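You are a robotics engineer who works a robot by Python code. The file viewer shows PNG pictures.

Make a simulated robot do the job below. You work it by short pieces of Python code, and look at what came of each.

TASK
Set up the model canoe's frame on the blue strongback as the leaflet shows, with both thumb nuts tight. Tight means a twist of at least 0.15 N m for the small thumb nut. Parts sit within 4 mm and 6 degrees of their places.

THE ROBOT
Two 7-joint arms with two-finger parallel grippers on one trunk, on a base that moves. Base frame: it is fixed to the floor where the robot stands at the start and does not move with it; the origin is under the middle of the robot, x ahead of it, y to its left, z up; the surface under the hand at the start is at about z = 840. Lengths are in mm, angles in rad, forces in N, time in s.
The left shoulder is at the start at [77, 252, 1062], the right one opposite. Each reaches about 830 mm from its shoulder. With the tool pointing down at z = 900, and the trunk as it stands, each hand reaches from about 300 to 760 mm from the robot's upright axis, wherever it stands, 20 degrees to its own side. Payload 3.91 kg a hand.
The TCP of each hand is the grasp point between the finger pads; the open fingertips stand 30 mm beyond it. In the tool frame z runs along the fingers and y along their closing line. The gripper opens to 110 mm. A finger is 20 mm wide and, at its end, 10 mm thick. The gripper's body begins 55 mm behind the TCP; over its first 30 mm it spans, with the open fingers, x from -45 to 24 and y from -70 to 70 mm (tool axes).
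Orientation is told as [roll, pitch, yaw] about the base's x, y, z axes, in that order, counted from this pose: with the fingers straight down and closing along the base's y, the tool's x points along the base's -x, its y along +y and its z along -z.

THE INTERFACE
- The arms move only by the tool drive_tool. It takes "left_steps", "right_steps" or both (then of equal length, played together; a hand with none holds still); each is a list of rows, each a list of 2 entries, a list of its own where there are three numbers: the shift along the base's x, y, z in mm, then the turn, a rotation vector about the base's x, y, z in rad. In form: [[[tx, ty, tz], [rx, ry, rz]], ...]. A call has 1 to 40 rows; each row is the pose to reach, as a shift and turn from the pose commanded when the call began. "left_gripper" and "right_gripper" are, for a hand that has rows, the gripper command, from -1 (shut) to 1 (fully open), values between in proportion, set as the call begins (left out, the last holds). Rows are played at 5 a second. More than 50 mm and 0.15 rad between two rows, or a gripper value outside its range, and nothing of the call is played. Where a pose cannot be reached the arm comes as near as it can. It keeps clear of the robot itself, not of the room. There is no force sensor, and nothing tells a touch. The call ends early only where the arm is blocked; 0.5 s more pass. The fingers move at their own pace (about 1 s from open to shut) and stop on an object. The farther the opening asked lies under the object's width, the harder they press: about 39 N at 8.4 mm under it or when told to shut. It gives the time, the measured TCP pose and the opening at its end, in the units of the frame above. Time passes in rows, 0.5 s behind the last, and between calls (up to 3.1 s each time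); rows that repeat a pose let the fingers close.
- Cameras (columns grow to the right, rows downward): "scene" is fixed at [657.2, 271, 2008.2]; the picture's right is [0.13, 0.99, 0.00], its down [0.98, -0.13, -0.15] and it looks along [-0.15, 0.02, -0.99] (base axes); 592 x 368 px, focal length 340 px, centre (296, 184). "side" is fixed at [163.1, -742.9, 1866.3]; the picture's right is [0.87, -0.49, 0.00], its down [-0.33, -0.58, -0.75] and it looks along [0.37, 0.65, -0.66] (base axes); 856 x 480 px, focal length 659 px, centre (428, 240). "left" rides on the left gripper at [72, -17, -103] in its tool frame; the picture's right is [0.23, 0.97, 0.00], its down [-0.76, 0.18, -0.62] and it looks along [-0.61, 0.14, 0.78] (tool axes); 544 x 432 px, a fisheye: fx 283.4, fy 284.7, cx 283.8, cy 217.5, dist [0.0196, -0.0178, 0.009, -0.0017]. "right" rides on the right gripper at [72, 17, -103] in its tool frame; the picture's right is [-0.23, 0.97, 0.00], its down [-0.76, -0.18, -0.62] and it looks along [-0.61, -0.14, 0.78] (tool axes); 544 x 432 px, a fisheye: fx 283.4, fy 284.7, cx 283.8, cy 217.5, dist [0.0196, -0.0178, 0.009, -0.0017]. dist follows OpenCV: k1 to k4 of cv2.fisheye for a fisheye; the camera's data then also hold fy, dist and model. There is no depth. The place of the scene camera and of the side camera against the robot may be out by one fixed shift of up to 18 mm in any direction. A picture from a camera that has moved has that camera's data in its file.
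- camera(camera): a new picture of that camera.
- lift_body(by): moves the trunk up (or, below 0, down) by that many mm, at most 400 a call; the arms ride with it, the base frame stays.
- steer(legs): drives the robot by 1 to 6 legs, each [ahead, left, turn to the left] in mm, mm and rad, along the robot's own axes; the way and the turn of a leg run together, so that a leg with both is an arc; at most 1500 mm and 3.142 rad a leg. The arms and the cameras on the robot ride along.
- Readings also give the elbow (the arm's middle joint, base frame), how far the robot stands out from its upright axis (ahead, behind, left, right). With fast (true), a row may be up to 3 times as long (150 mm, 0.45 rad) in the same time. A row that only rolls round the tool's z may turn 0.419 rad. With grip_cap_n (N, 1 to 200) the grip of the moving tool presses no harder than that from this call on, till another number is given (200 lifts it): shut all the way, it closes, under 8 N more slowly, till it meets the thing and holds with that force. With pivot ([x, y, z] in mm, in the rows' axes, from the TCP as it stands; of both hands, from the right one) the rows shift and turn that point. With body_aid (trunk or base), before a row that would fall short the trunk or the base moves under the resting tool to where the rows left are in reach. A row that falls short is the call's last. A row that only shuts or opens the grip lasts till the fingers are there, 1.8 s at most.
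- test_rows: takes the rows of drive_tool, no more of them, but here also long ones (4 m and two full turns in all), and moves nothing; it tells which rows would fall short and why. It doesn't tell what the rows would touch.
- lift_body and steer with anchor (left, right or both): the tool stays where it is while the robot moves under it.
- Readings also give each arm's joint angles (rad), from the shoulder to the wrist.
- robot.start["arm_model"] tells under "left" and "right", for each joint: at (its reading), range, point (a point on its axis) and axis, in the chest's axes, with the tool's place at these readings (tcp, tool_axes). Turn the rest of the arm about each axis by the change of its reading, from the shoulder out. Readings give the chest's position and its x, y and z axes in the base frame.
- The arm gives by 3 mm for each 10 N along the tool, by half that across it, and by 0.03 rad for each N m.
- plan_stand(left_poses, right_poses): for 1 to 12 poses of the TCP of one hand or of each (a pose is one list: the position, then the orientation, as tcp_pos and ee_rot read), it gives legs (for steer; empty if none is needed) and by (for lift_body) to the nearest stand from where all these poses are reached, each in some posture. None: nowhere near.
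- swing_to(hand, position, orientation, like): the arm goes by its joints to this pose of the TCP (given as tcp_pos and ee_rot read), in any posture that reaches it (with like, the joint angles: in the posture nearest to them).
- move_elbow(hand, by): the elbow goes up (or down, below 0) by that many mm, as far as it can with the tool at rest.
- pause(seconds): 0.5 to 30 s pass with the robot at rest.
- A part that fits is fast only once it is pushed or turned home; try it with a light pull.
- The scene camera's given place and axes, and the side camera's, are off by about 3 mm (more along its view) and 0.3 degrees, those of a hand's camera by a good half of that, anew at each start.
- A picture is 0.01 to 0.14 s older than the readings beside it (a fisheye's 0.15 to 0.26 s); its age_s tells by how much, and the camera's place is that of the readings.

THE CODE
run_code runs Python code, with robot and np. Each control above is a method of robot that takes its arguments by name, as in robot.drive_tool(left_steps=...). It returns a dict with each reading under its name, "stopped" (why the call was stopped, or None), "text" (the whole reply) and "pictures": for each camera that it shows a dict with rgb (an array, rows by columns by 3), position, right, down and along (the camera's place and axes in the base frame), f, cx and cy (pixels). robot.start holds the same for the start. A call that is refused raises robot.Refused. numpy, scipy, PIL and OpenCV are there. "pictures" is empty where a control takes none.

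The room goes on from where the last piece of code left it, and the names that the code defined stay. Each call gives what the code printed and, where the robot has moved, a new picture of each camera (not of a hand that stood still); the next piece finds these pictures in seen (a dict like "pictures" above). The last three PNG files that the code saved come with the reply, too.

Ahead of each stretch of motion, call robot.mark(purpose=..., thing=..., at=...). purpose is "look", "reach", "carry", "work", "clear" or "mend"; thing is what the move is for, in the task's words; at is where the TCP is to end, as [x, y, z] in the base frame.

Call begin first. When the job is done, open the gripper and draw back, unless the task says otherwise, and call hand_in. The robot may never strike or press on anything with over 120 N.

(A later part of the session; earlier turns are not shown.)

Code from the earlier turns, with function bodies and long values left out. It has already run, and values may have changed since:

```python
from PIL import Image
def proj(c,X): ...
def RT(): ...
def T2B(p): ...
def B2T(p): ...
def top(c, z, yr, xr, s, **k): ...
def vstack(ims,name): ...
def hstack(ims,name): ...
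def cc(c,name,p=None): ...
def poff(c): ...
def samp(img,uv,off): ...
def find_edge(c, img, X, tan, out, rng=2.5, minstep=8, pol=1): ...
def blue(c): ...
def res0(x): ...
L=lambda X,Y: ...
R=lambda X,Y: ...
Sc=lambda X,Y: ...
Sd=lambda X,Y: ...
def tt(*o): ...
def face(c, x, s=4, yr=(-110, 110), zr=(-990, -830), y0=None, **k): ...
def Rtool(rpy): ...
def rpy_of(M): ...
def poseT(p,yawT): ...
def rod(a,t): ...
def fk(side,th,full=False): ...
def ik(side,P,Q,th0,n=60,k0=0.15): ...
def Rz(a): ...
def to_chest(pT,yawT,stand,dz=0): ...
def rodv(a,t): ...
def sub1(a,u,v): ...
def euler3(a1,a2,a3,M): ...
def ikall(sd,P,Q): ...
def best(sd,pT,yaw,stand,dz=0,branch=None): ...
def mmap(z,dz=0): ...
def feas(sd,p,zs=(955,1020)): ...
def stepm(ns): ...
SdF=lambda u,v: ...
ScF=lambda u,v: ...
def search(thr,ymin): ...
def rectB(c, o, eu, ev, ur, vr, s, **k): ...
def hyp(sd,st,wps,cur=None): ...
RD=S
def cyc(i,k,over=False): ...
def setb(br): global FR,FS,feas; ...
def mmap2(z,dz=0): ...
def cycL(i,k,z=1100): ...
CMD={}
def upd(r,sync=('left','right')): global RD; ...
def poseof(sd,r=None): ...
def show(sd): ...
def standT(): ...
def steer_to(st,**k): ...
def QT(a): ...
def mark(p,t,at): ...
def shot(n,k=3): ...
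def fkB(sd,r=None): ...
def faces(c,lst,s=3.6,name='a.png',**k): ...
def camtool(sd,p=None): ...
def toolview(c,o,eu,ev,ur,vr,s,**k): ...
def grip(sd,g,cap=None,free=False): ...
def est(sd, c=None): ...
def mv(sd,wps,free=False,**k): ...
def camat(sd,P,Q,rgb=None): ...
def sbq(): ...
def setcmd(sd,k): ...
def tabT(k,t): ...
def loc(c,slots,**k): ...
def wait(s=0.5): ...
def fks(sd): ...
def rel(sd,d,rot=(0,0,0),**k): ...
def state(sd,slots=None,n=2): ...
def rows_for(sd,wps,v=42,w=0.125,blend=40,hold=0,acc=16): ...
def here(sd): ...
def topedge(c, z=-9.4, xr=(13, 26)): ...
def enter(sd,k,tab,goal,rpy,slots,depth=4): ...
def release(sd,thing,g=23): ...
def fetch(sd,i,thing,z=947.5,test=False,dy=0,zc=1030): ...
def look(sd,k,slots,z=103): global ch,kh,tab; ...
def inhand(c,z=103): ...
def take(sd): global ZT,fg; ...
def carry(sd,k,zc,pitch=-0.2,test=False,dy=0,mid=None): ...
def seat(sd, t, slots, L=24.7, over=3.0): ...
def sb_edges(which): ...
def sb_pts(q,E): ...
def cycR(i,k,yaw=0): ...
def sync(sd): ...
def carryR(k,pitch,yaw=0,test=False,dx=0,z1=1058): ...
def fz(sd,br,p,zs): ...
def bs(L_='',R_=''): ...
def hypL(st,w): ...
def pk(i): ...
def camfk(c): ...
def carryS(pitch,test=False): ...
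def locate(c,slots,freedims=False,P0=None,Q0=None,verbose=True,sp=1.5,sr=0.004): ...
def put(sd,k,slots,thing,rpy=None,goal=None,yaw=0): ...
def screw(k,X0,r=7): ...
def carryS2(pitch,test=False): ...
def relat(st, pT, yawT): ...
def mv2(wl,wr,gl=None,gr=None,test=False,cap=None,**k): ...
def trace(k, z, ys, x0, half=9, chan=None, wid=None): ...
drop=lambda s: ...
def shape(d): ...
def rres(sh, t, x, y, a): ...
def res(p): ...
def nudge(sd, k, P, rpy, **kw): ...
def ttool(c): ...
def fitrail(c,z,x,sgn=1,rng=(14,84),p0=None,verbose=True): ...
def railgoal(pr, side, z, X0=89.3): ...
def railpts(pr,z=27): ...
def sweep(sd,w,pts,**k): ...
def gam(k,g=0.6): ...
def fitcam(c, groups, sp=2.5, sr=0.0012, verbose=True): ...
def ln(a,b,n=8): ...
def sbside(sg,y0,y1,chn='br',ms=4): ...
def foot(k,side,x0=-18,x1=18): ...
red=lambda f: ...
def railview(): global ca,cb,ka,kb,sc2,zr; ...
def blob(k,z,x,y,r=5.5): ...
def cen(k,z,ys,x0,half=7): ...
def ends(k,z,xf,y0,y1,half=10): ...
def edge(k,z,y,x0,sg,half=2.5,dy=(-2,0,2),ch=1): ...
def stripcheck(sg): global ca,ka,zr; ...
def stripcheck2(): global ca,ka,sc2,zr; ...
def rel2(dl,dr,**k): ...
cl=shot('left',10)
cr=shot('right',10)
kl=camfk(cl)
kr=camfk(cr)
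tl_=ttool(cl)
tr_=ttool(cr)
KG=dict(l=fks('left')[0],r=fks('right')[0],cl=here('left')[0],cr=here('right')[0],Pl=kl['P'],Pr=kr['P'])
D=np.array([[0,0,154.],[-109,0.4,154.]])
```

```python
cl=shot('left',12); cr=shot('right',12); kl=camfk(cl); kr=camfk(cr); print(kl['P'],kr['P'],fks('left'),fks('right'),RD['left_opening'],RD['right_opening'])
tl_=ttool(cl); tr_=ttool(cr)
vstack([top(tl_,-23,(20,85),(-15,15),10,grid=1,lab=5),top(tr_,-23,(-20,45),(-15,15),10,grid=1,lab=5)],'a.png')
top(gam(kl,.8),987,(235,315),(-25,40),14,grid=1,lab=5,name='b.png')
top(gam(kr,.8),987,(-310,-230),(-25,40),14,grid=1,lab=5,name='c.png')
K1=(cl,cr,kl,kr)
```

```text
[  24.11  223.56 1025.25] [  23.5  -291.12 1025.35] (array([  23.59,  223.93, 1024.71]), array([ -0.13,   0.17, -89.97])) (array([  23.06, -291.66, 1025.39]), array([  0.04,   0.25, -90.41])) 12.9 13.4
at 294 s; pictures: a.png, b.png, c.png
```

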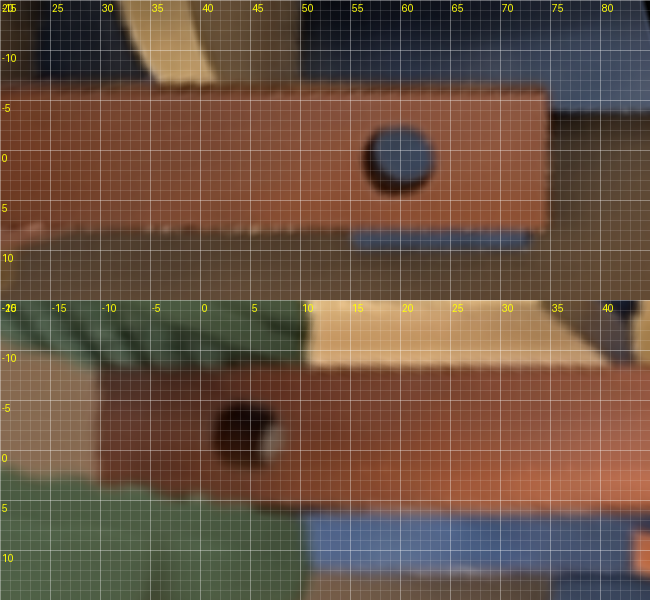

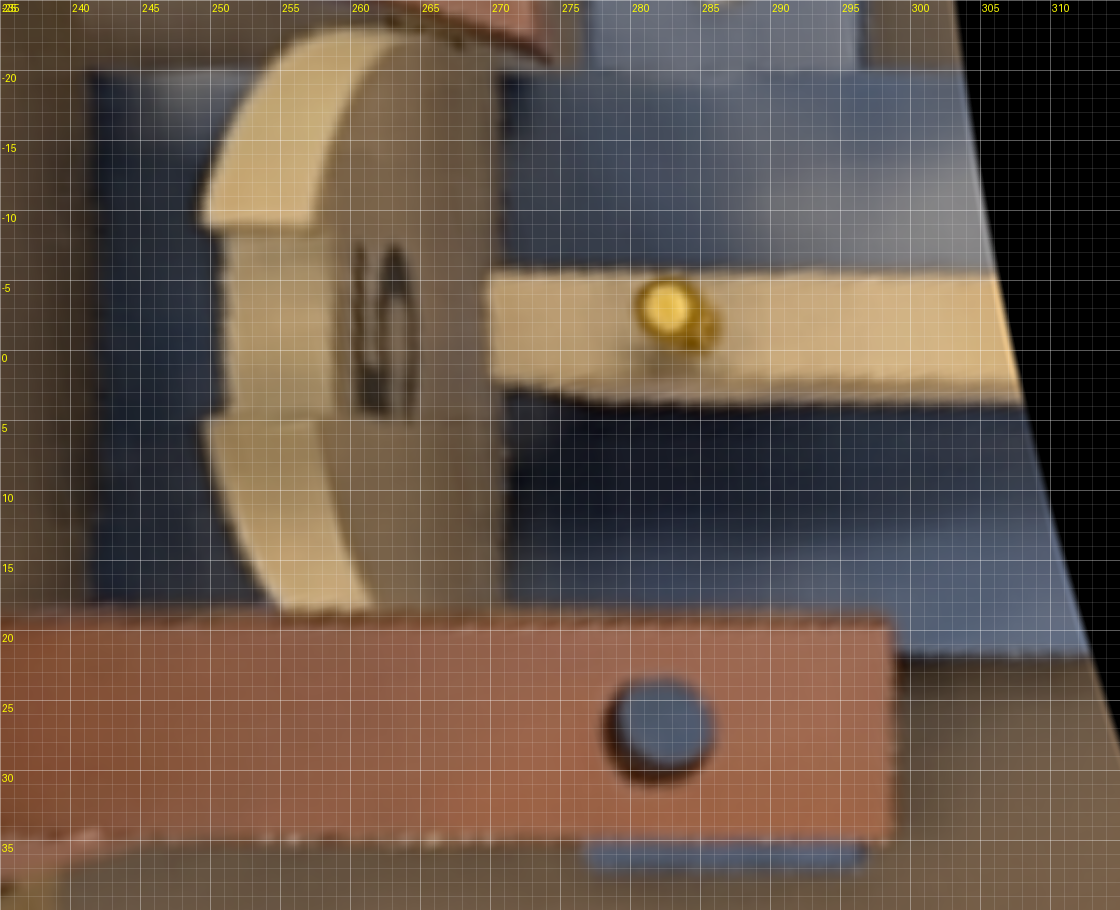

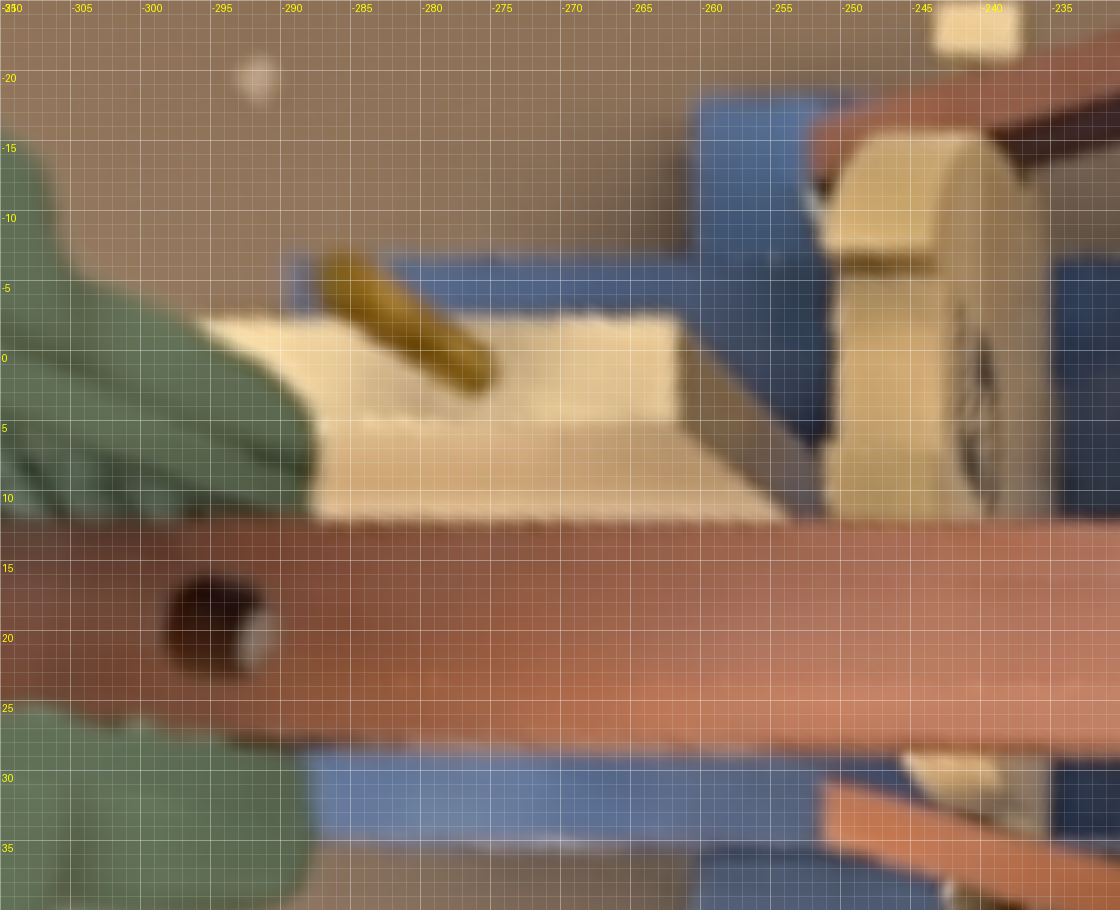

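```python
def re_z(k,x,y,z0,z1):
    C=B2T(k['position']); p=np.array([x,y,z0]); return C+(p-C)*(C[2]-z1)/(C[2]-z0)
def holeT(k,xy,d=23.5):
    # hole seen at tool (x,y) in the plane 23 beyond the TCP
    sg=-1 if k['name']=='left' else 1; C=np.array([72,17*sg,-103.]); p=np.array([xy[0],xy[1],23.]); p=C+(p-C)*(103+d)/126
    return B2T(T2B(k['P'])+k['Q']@p)
hl=holeT(kl,(59.85,0.95)); hr=holeT(kr,(4.6,-1.4)); print(hl,hr,B2T(kl['position']),B2T(kr['position']))
for zt in (985,987,989): print(zt,re_z(kl,-3.1,282.6,987,zt)-hl,re_z(kr,-5.4,-285.4,987,zt)-hr)
for zb in (961,962,963): print(zb,re_z(kl,-1.7,284.3,987,zb)-hl,re_z(kr,1.3,-276.4,987,zb)-hr)
print('stem inner end',re_z(kl,-1.7,269.8,987,962),re_z(kr,1.4,-261.7,987,962))
print('mould 5 notch floor',re_z(kl,-2,254.8,987,963),re_z(kr,1.4,-246.5,987,963))
hstack([top(gam(kr,.8),962,(-305,-260),(-20,10),14,grid=1,lab=5),top(gam(kl,.8),962,(260,300),(-20,10),14,grid=1,lab=5)],'a.png')
```

```text
[  25.05  283.43 1001.93] [  22.08 -286.67 1001.87] [   7.03  295.6  1129.44] [  40.82 -219.83 1127.85]
985 [-28.29  -1.01 -16.93] [-28.13   0.34 -16.87]
987 [-28.15  -0.83 -14.93] [-27.48   1.27 -14.87]
989 [-28.01  -0.65 -12.93] [-26.82   2.21 -12.87]
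961 [-28.34  -1.19 -40.93] [-28.07  -0.17 -40.87]
962 [-28.28  -1.11 -39.93] [-27.79   0.23 -39.87]
963 [-28.22  -1.03 -38.93] [-27.51   0.64 -38.87]
stem inner end [ -3.23 265.27 962.  ] [  -5.6  -269.13  962.  ]
mould 5 notch floor [ -3.52 247.93 963.  ] [  -5.32 -251.04  963.  ]
at 294 s; pictures: a.png
```

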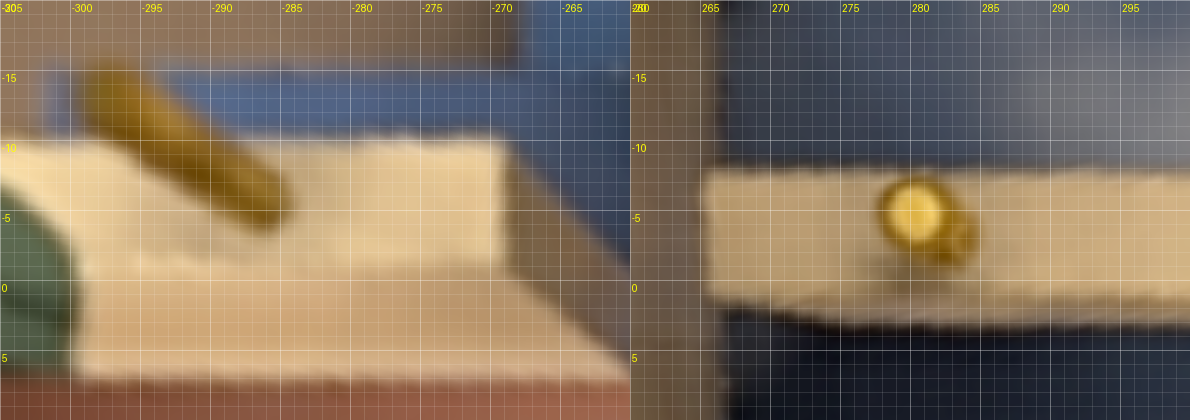

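```python
rel2([-28.2,-0.6,-2.5],[-27.7,-0.6,-2.5],v=8,hold=1)
```

```text
t295.1 left T [  -4.85  222.47 1022.5 ] rpy [ -0.11   0.17 -89.86] open 12.9 q [-0.29  1.77  1.2   1.72  1.76 -1.89 -1.39]
t295.1 right T [  -2.59 -292.37 1022.7 ] rpy [  0.     0.17 -90.26] open 13.4 q [ 2.57  0.28 -1.49  2.01 -1.11  1.57  0.35]
at 295 s; pictures: scene, right, left, side
```

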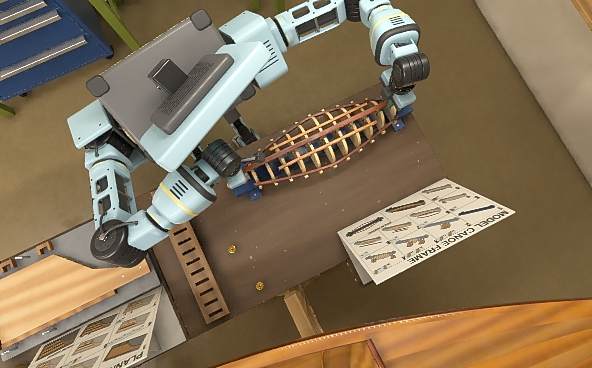

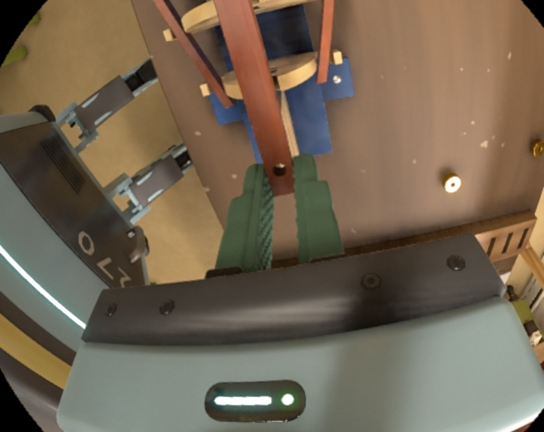

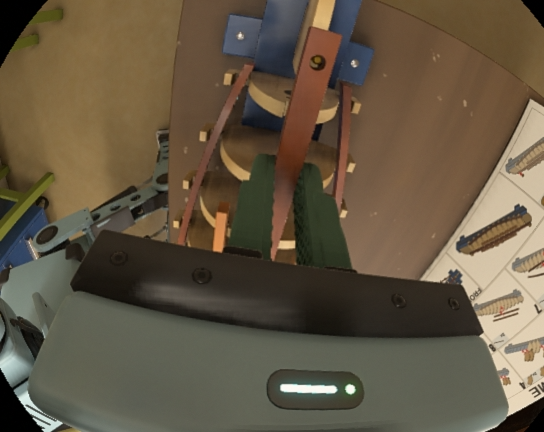

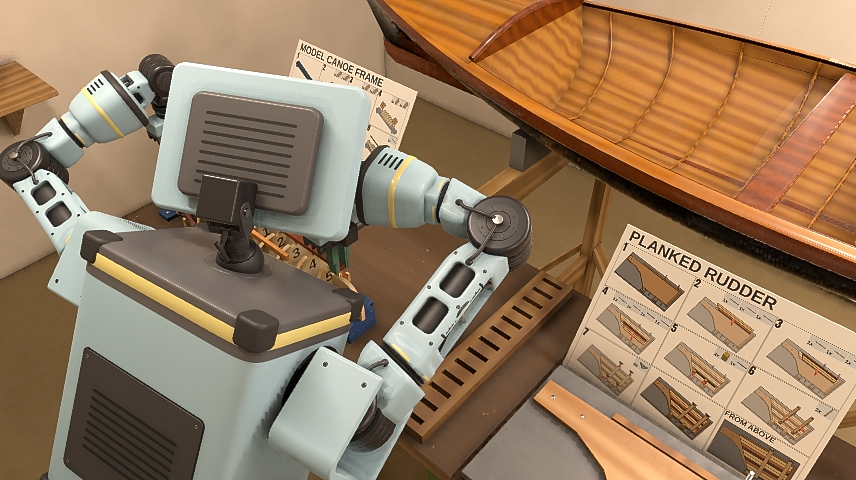

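```python
def keelview():
    global cl,cr,kl,kr
    cl=shot('left',12); cr=shot('right',12); kl=camfk(cl); kr=camfk(cr); print(kl['P'],kr['P'],fks('left'),fks('right'),RD['left_opening'],RD['right_opening'])
    print('holes',holeT(kl,(59.85,0.95)),holeT(kr,(4.6,-1.4)))
    hstack([top(gam(kl,.8),987,(270,300),(-18,12),22,grid=1,lab=5),top(gam(kr,.7),987,(-305,-275),(-20,10),22,grid=1,lab=5)],'a.png')
    hstack([top(gam(K1[2],.8),970,(235,265),(-40,35),12,grid=1,lab=5),top(gam(kl,.8),970,(235,265),(-40,35),12,grid=1,lab=5),top(gam(K1[3],.8),970,(-265,-235),(-40,35),12,grid=1,lab=5),top(gam(kr,.8),970,(-265,-235),(-40,35),12,grid=1,lab=5)],'b.png')
keelview()
```

```text
[  -4.29  222.79 1022.73] [  -3.28 -292.23 1023.1 ] (array([  -3.73,  222.88, 1022.83]), array([ -0.05,   0.19, -89.88])) (array([  -3.67, -292.47, 1022.72]), array([  0.07,   0.23, -90.19])) 12.9 13.4
holes [ -3.41 282.67 999.42] [  -4.72 -287.8   999.62]
at 295 s; pictures: a.png, b.png
```

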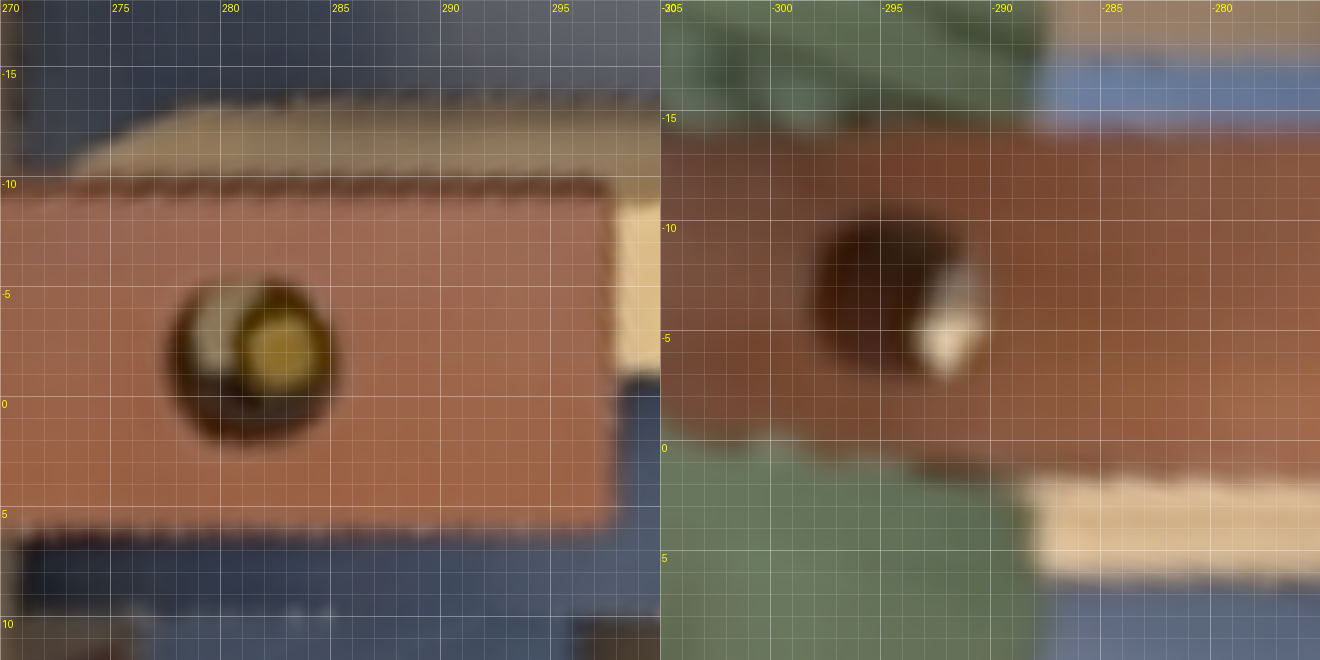

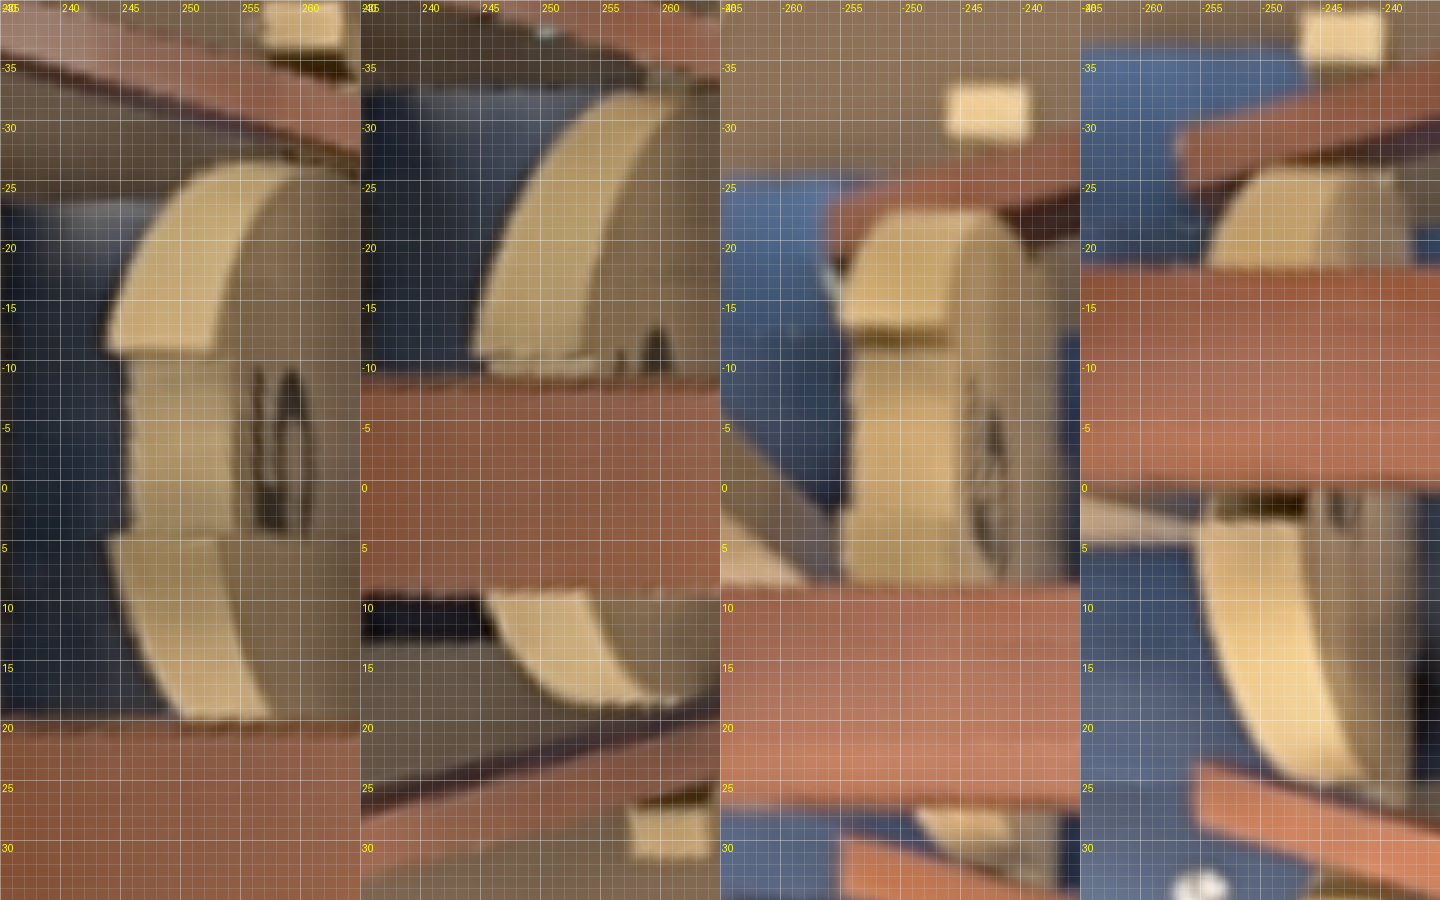

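```python
rel2([[1.4,0.4,-1.2],[1.5,0.4,-10]],[[0.4,0.4,-1.2],[0.5,0.4,-10]],v=2.2,blend=0.6,hold=1)
print(fks('left'),fks('right'),here('left')[0],here('right')[0])
```

```text
t296.7 left T [  -3.2  223.6 1011.8] rpy [ -0.11   0.17 -89.86] open 12.9 q [-0.3   1.76  1.19  1.73  1.75 -1.86 -1.4 ]
t296.7 right T [  -3.47 -292.49 1012.8 ] rpy [  0.06   0.06 -90.21] open 13.4 q [ 2.55  0.28 -1.5   2.02 -1.13  1.55  0.36]
(array([  -2.77,  223.92, 1012.19]), array([ -0.08,   0.25, -89.97])) (array([  -3.4 , -291.73, 1012.27]), array([ -0.04,   0.11, -90.2 ])) [  -2.2  224.2 1012.8] [  -3.4 -292.1 1012.5]
at 297 s; pictures: scene, right, left, side
```

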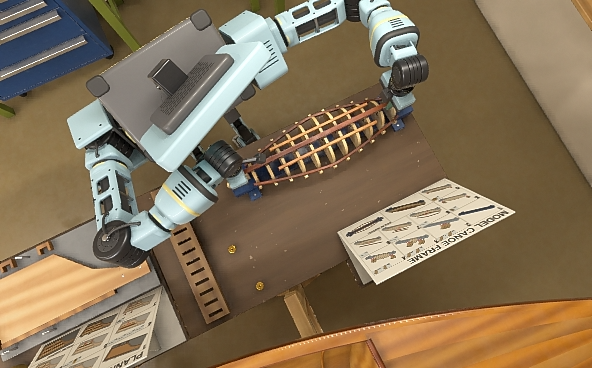

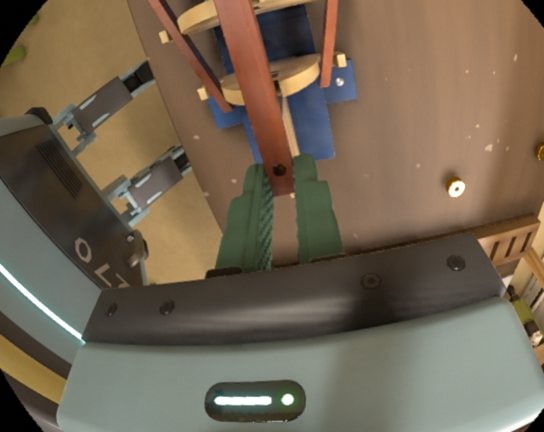

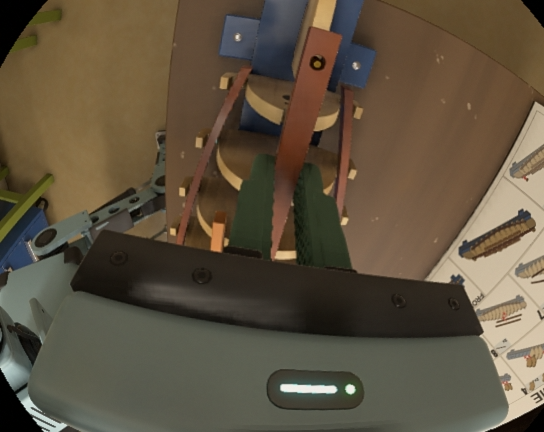

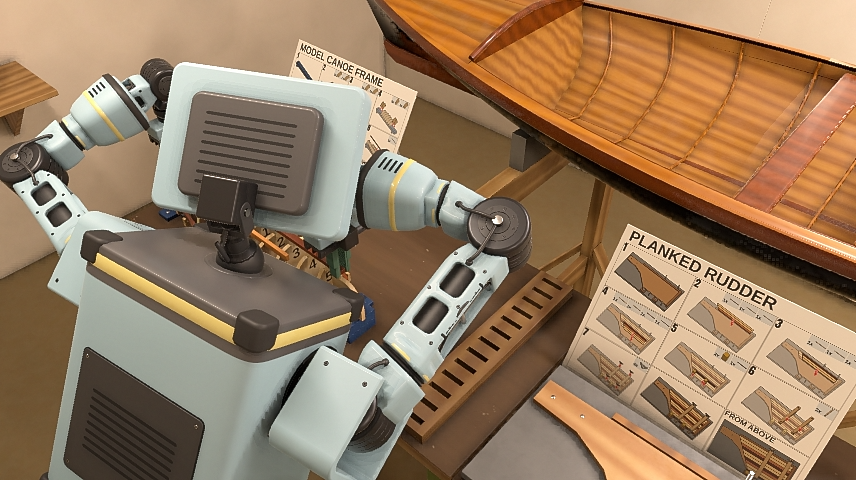

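```python
keelview()
tl_=ttool(cl); tr_=ttool(cr)
hstack([top(gam(tl_,.8),-23,(45,78),(-15,15),20,grid=1,lab=5),top(gam(tr_,.7),-23,(-13,20),(-15,15),20,grid=1,lab=5)],'a.png')
```

```text
[  -3.04  223.89 1012.28] [  -3.38 -291.49 1012.55] (array([  -2.77,  223.92, 1012.19]), array([ -0.08,   0.25, -89.97])) (array([  -3.4 , -291.73, 1012.27]), array([ -0.04,   0.11, -90.2 ])) 12.9 13.4
holes [ -2.08 283.79 989.05] [  -4.86 -287.1   989.06]
at 297 s; pictures: b.png, a.png
```

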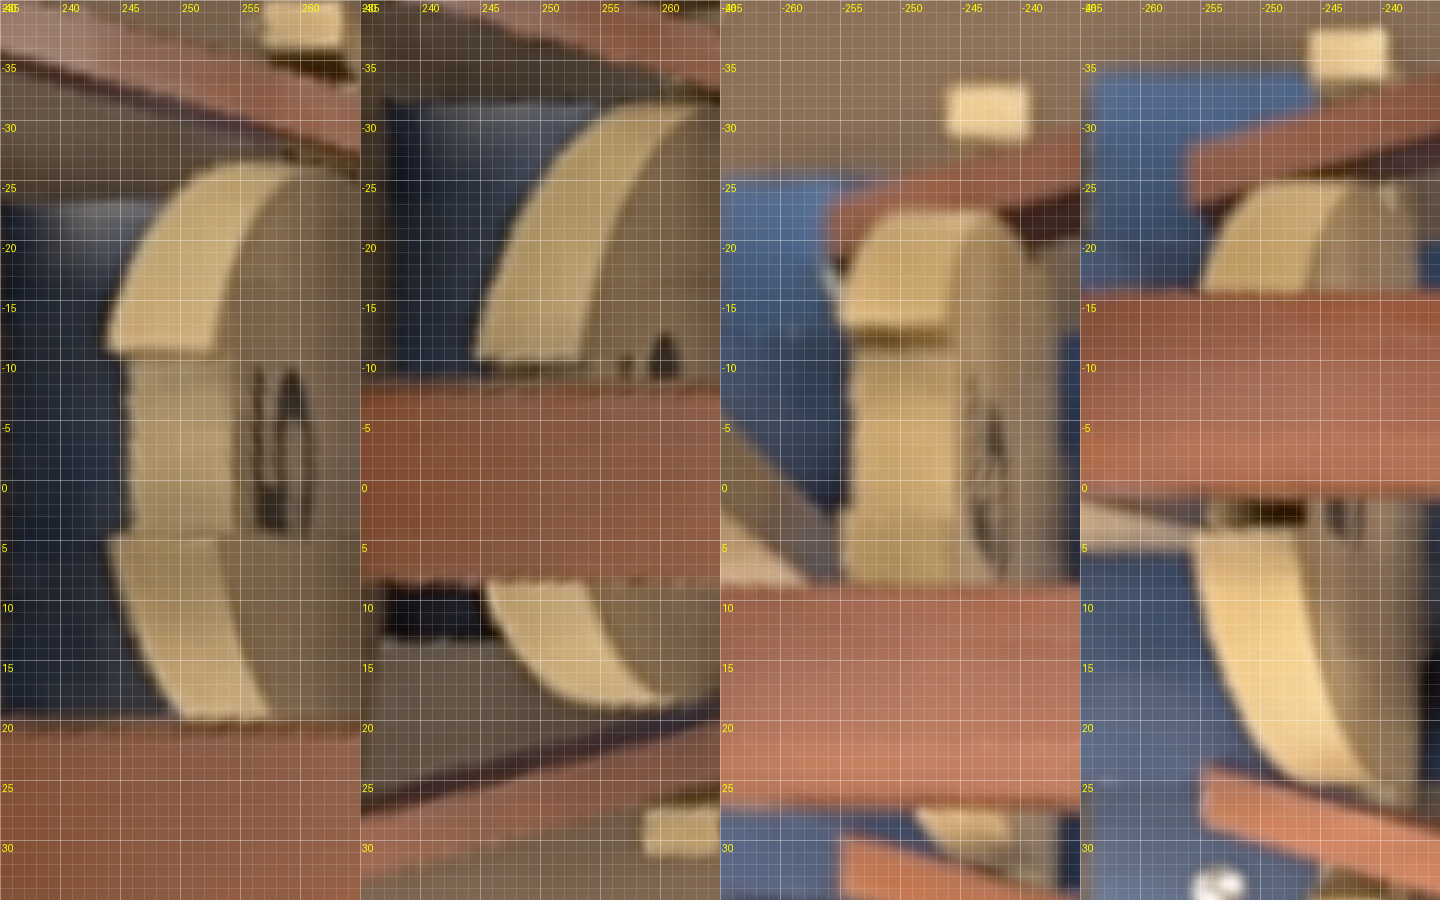

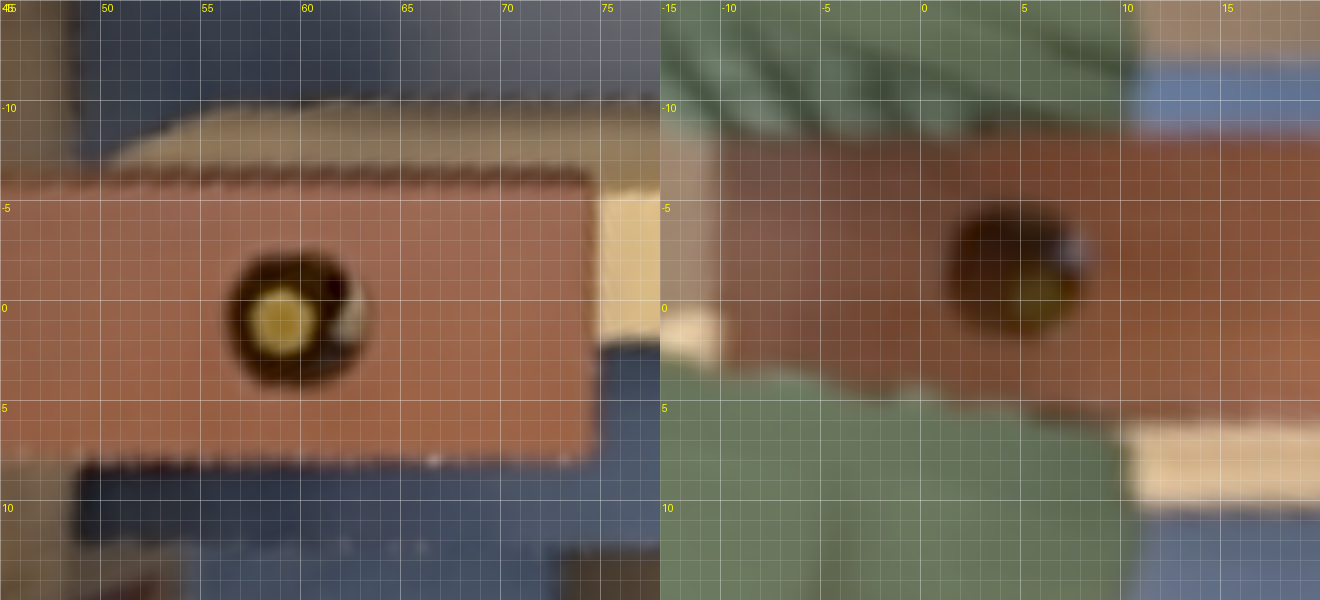

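```python
rel2([[0.0,-0.6,-3],[0.0,-0.6,-19.5]],[[0.8,-0.6,-3],[0.8,-0.6,-19.5]],v=4,blend=1.5,hold=1)
print(fks('left'),fks('right'),here('left')[0],here('right')[0])
```

```text
t298.0 left T [ -2.44 223.34 996.8 ] rpy [ -0.     0.29 -89.86] open 12.9 q [-0.32  1.75  1.17  1.75  1.73 -1.82 -1.39]
t298.0 right T [  -2.37 -292.66  996.2 ] rpy [  0.17   0.34 -90.15] open 13.4 q [ 2.52  0.28 -1.53  2.04 -1.18  1.53  0.37]
(array([ -3.09, 223.2 , 995.21]), array([ -0.08,   0.27, -89.92])) (array([  -2.88, -292.57,  994.71]), array([  0.14,   0.27, -90.15])) [ -2.2 223.6 993.3] [  -2.6 -292.7  993. ]
at 298 s; pictures: scene, right, left, side
```

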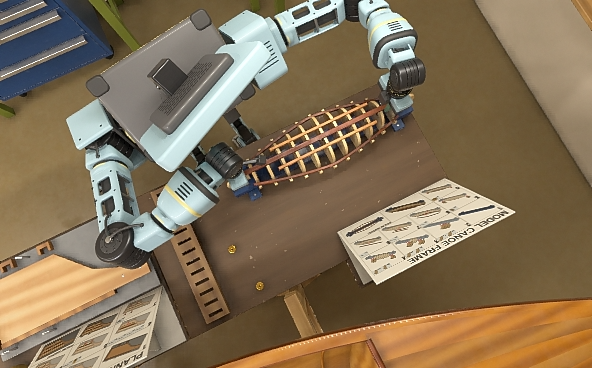

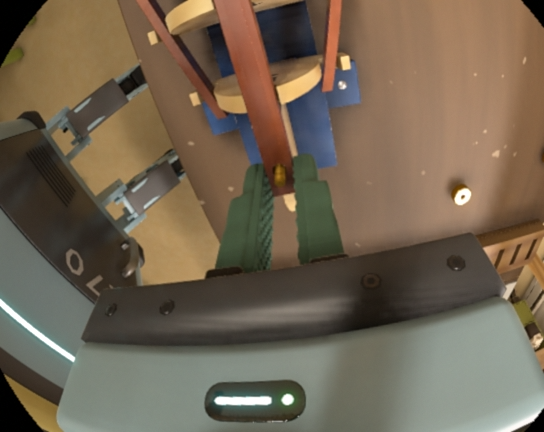

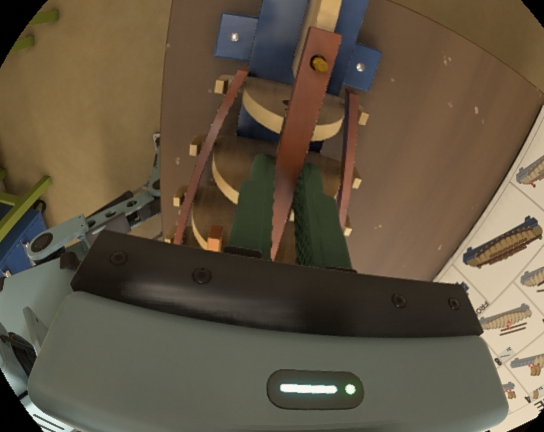

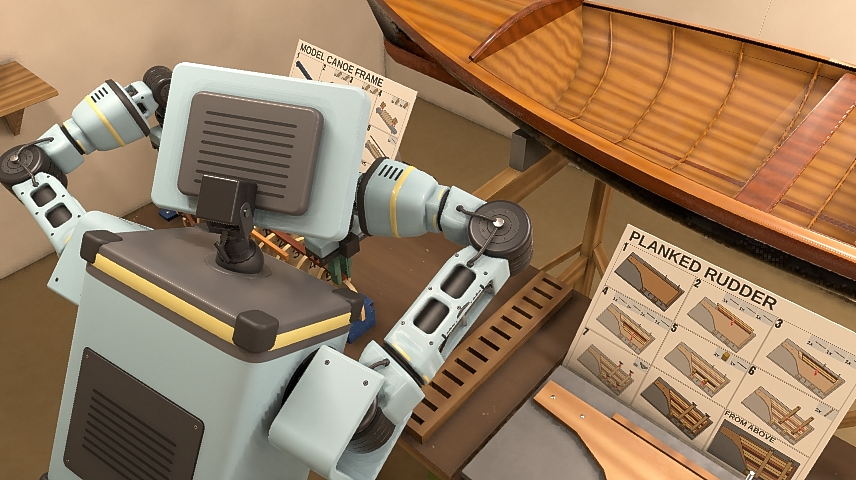

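```python
keelview()
tl_=ttool(cl); tr_=ttool(cr)
hstack([top(gam(tl_,.8),-23,(15,85),(-25,25),10,grid=1,lab=5),top(gam(tr_,.7),-23,(-15,55),(-25,25),10,grid=1,lab=5)],'a.png')
sd_=shot('side',8); Image.fromarray(sd_['rgb'][190:350,190:400]).resize((1260,960),Image.LANCZOS).save('b.png')
```

```text
[ -3.17 223.22 996.28] [  -2.57 -292.45  995.78] (array([ -3.09, 223.2 , 995.21]), array([ -0.08,   0.27, -89.92])) (array([  -2.88, -292.57,  994.71]), array([  0.14,   0.27, -90.15])) 12.9 13.4
holes [ -2.27 283.13 973.06] [  -3.98 -288.    972.29]
at 298 s; pictures: a.png, b.png
```

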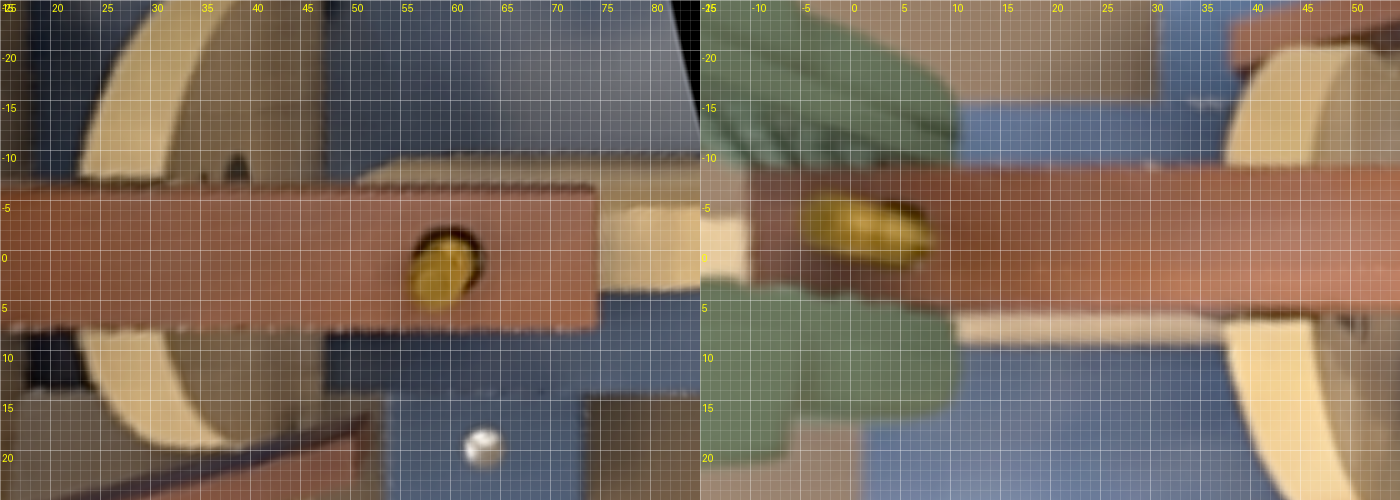

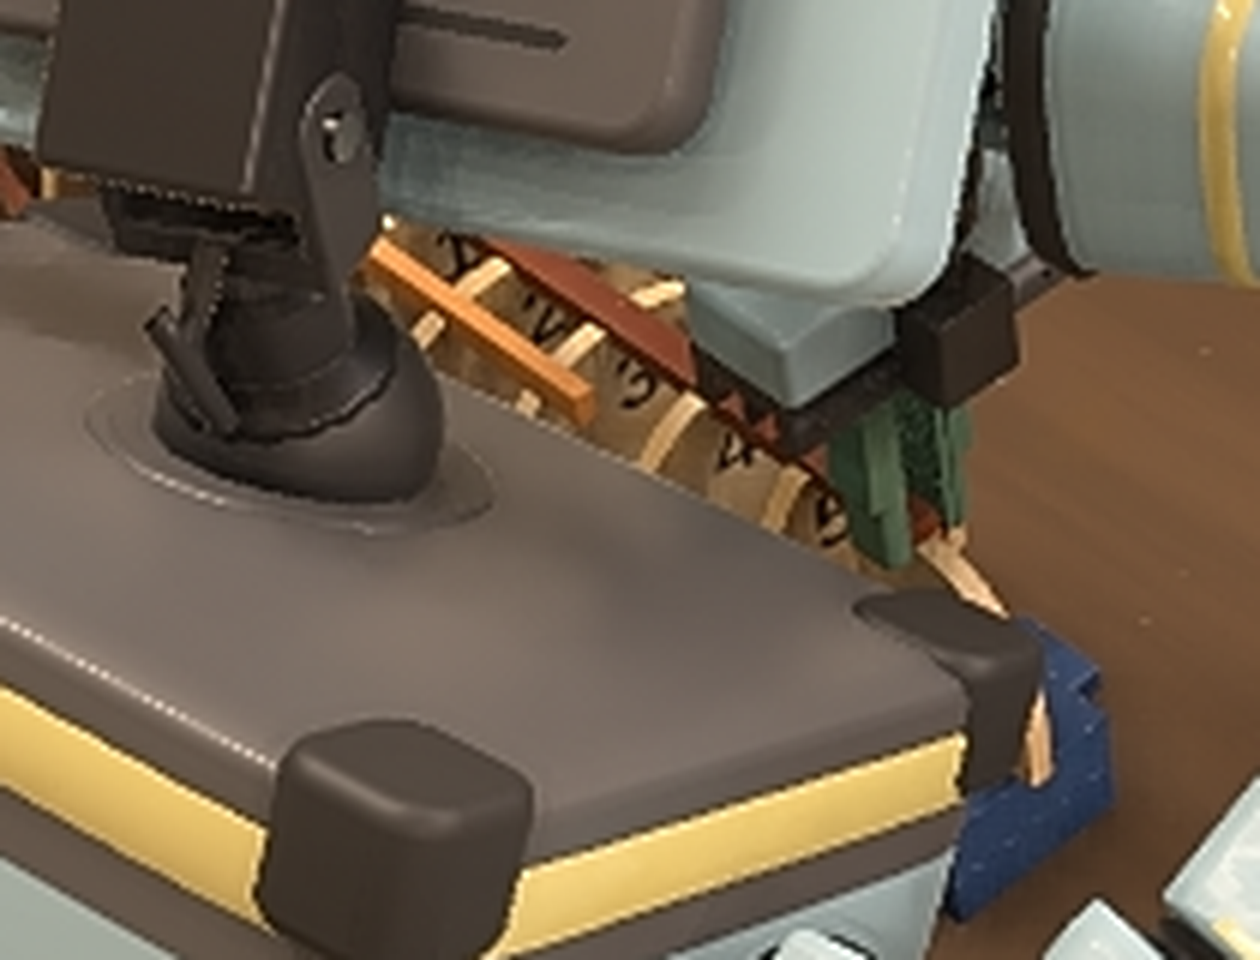

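```python
STUD_R=dict(fk=fks('right')[0]+[0.3,3.9,0],zseat=995.0)
pl,Ql=here('left'); pr,Qr=here('right')
wl=[(pl+[0,0,92],Ql)]
wr=[(pr+[0,0,55],Qr),([120,-385,1010],-35),([184.5,-427,935],-5),([184.5,-427,897],-5,18)]
print(mv('right',wr,test=True,blend=[25,50,22]),mv('left',wl,test=True))
rows,_=rows_for('right',wr,blend=[25,50,22]); print(np.array([np.r_[B2T(CMD['right'][0]+np.array(r[0])),np.degrees(r[1][2])] for r in rows]).round(0))
mark('clear','keel',pr+[0,0,55])
rel2([[0,0,2],[0,0,3]],[[0,0,2],[0,0,3]],gl=30,gr=40,v=2,hold=0)
print(RD['left_opening'],RD['right_opening'])
```

```text
(17, 'every row is in reach') (5, 'every row is in reach')
[[  -3. -293. 1008.    0.]
 [  -2. -293. 1037.    0.]
 [  13. -304. 1043.    7.]
 [  28. -316. 1038.   14.]
 [  43. -327. 1034.   21.]
 [  59. -339. 1029.   27.]
 [  74. -350. 1024.   34.]
 [  89. -362. 1020.   41.]
 [ 104. -373. 1015.   48.]
 [ 119. -384. 1007.   55.]
 [ 134. -394.  994.   62.]
 [ 149. -404.  976.   68.]
 [ 164. -413.  959.   75.]
 [ 176. -422.  945.   81.]
 [ 184. -427.  926.   85.]
 [ 184. -427.  907.   85.]
 [ 184. -427.  897.   85.]]
t298.9 left T [ -2.92 222.55 995.4 ] rpy [ -0.17  -0.17 -89.86] open 30.0 q [-0.32  1.75  1.16  1.75  1.74 -1.82 -1.39]
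t298.9 right T [  -2.36 -292.34  996.8 ] rpy [ -0.11  -0.11 -90.21] open 40.7 q [ 2.52  0.28 -1.53  2.04 -1.17  1.54  0.37]
30.0 40.7
at 299 s; pictures: scene, right, left, side
```

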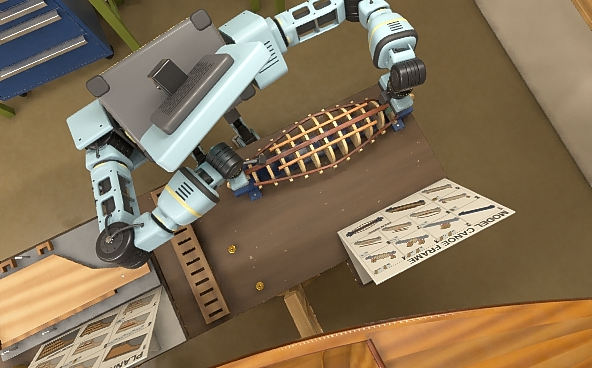

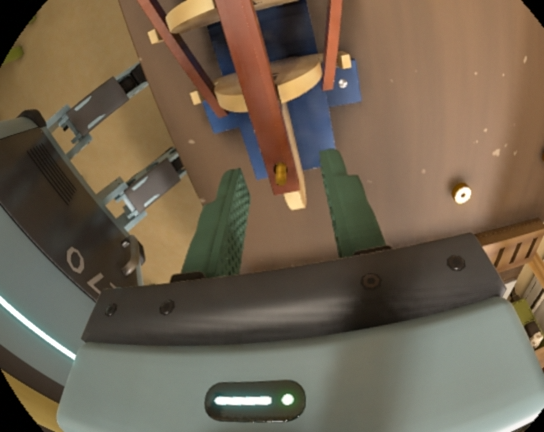

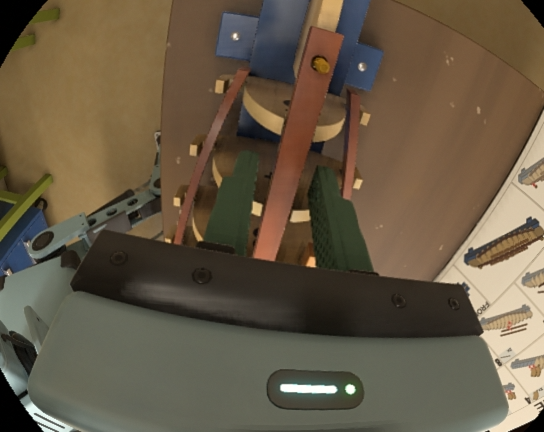

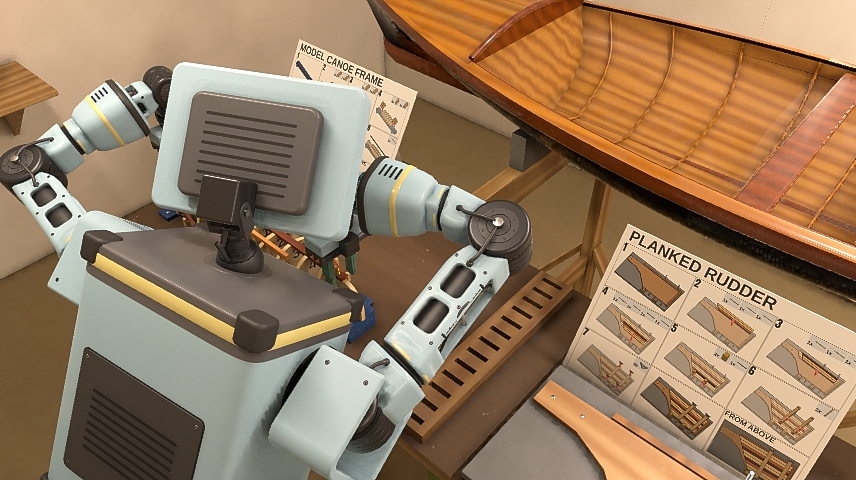

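```python
cl=shot('left',10); cr=shot('right',12); kl=camfk(cl); kr=camfk(cr); K2=(cl,cr,kl,kr); print(kl['P'],kr['P'],fks('right'))
hstack([top(gam(kr,.7),972,(-310,-270),(-22,18),16,grid=1,lab=5),top(gam(kl,.8),972,(265,305),(-22,18),16,grid=1,lab=5)],'a.png')
pl,Ql=here('left'); pr,Qr=here('right')
wl=[(pl+[0,0,92],Ql)]
wr=[(pr+[0,0,55],Qr),([120,-385,1010],-35),([184.5,-427,935],-5),([184.5,-427,897],-5,18)]
mark('reach','first thumb nut',[184.5,-427,871])
mv2(wl,wr,blend=[25,50,22],hold=1)
```

```text
[ -3.01 223.36 995.39] [  -2.61 -292.22  996.33] (array([  -2.76, -292.48,  995.86]), array([ -0.02,  -0.1 , -90.12]))
t302.8 left T [  -1.49  224.28 1085.9 ] rpy [ -0.17  -0.17 -89.86] open 30.0 q [-0.12  1.87  1.13  1.59  1.84 -1.98 -1.42]
t302.8 right T [ 184.22 -429.35  897.8 ] rpy [-0.17  0.29 -5.12] open 40.7 q [ 2.16  0.68 -1.51  1.82 -1.53  1.64 -1.74]
at 303 s; pictures: scene, right, left, side, a.png
```

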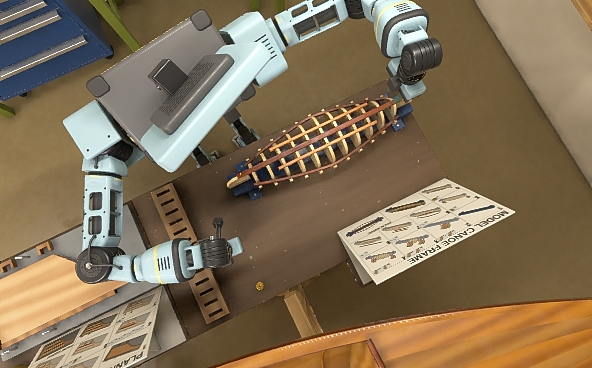

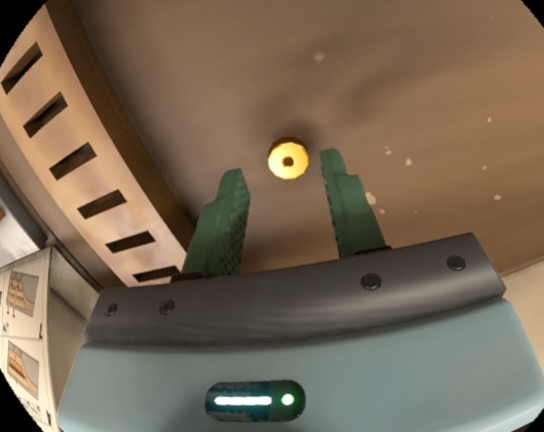

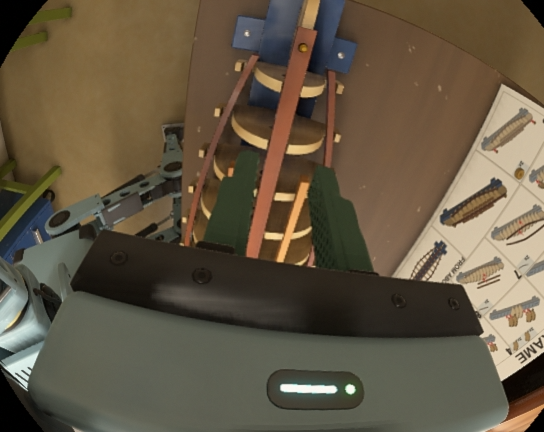

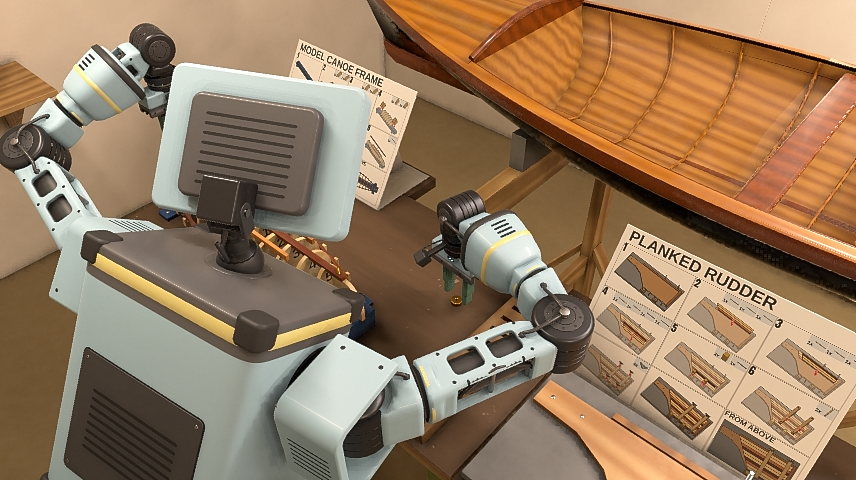

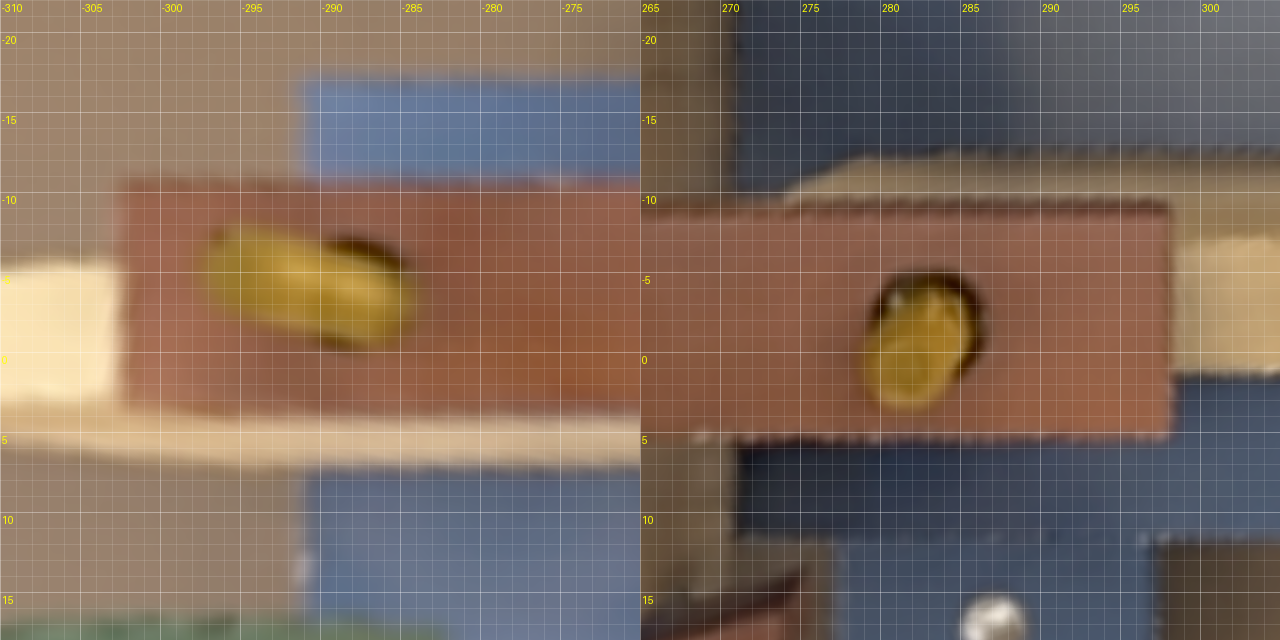

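```python
cr=shot('right',12); kr=camfk(cr); sc=cc(shot('scene',10),'scene'); print(kr['P'],fks('right'),B2T(kr['position']))
top(gam(kr,.8),851,(-455,-400),(155,210),16,grid=1,lab=5,name='a.png')
u=proj(kr,T2B([184,-427,846])); print(u); u=u.astype(int)
Image.fromarray(cr['rgb'][u[1]-50:u[1]+50,u[0]-70:u[0]+70]).resize((1260,900),Image.LANCZOS).save('b.png')
top(sc,971,(-330,330),(-110,110),2.4,grid=10,name='c.png')
KN=(cr,kr)
```

```text
[ 184.55 -428.58  898.09] (array([ 184.88, -428.41,  897.96]), array([-0.11,  0.26, -5.14])) [ 114.98 -405.16 1000.55]
[286.42 151.28]
at 303 s; pictures: a.png, b.png, c.png
```

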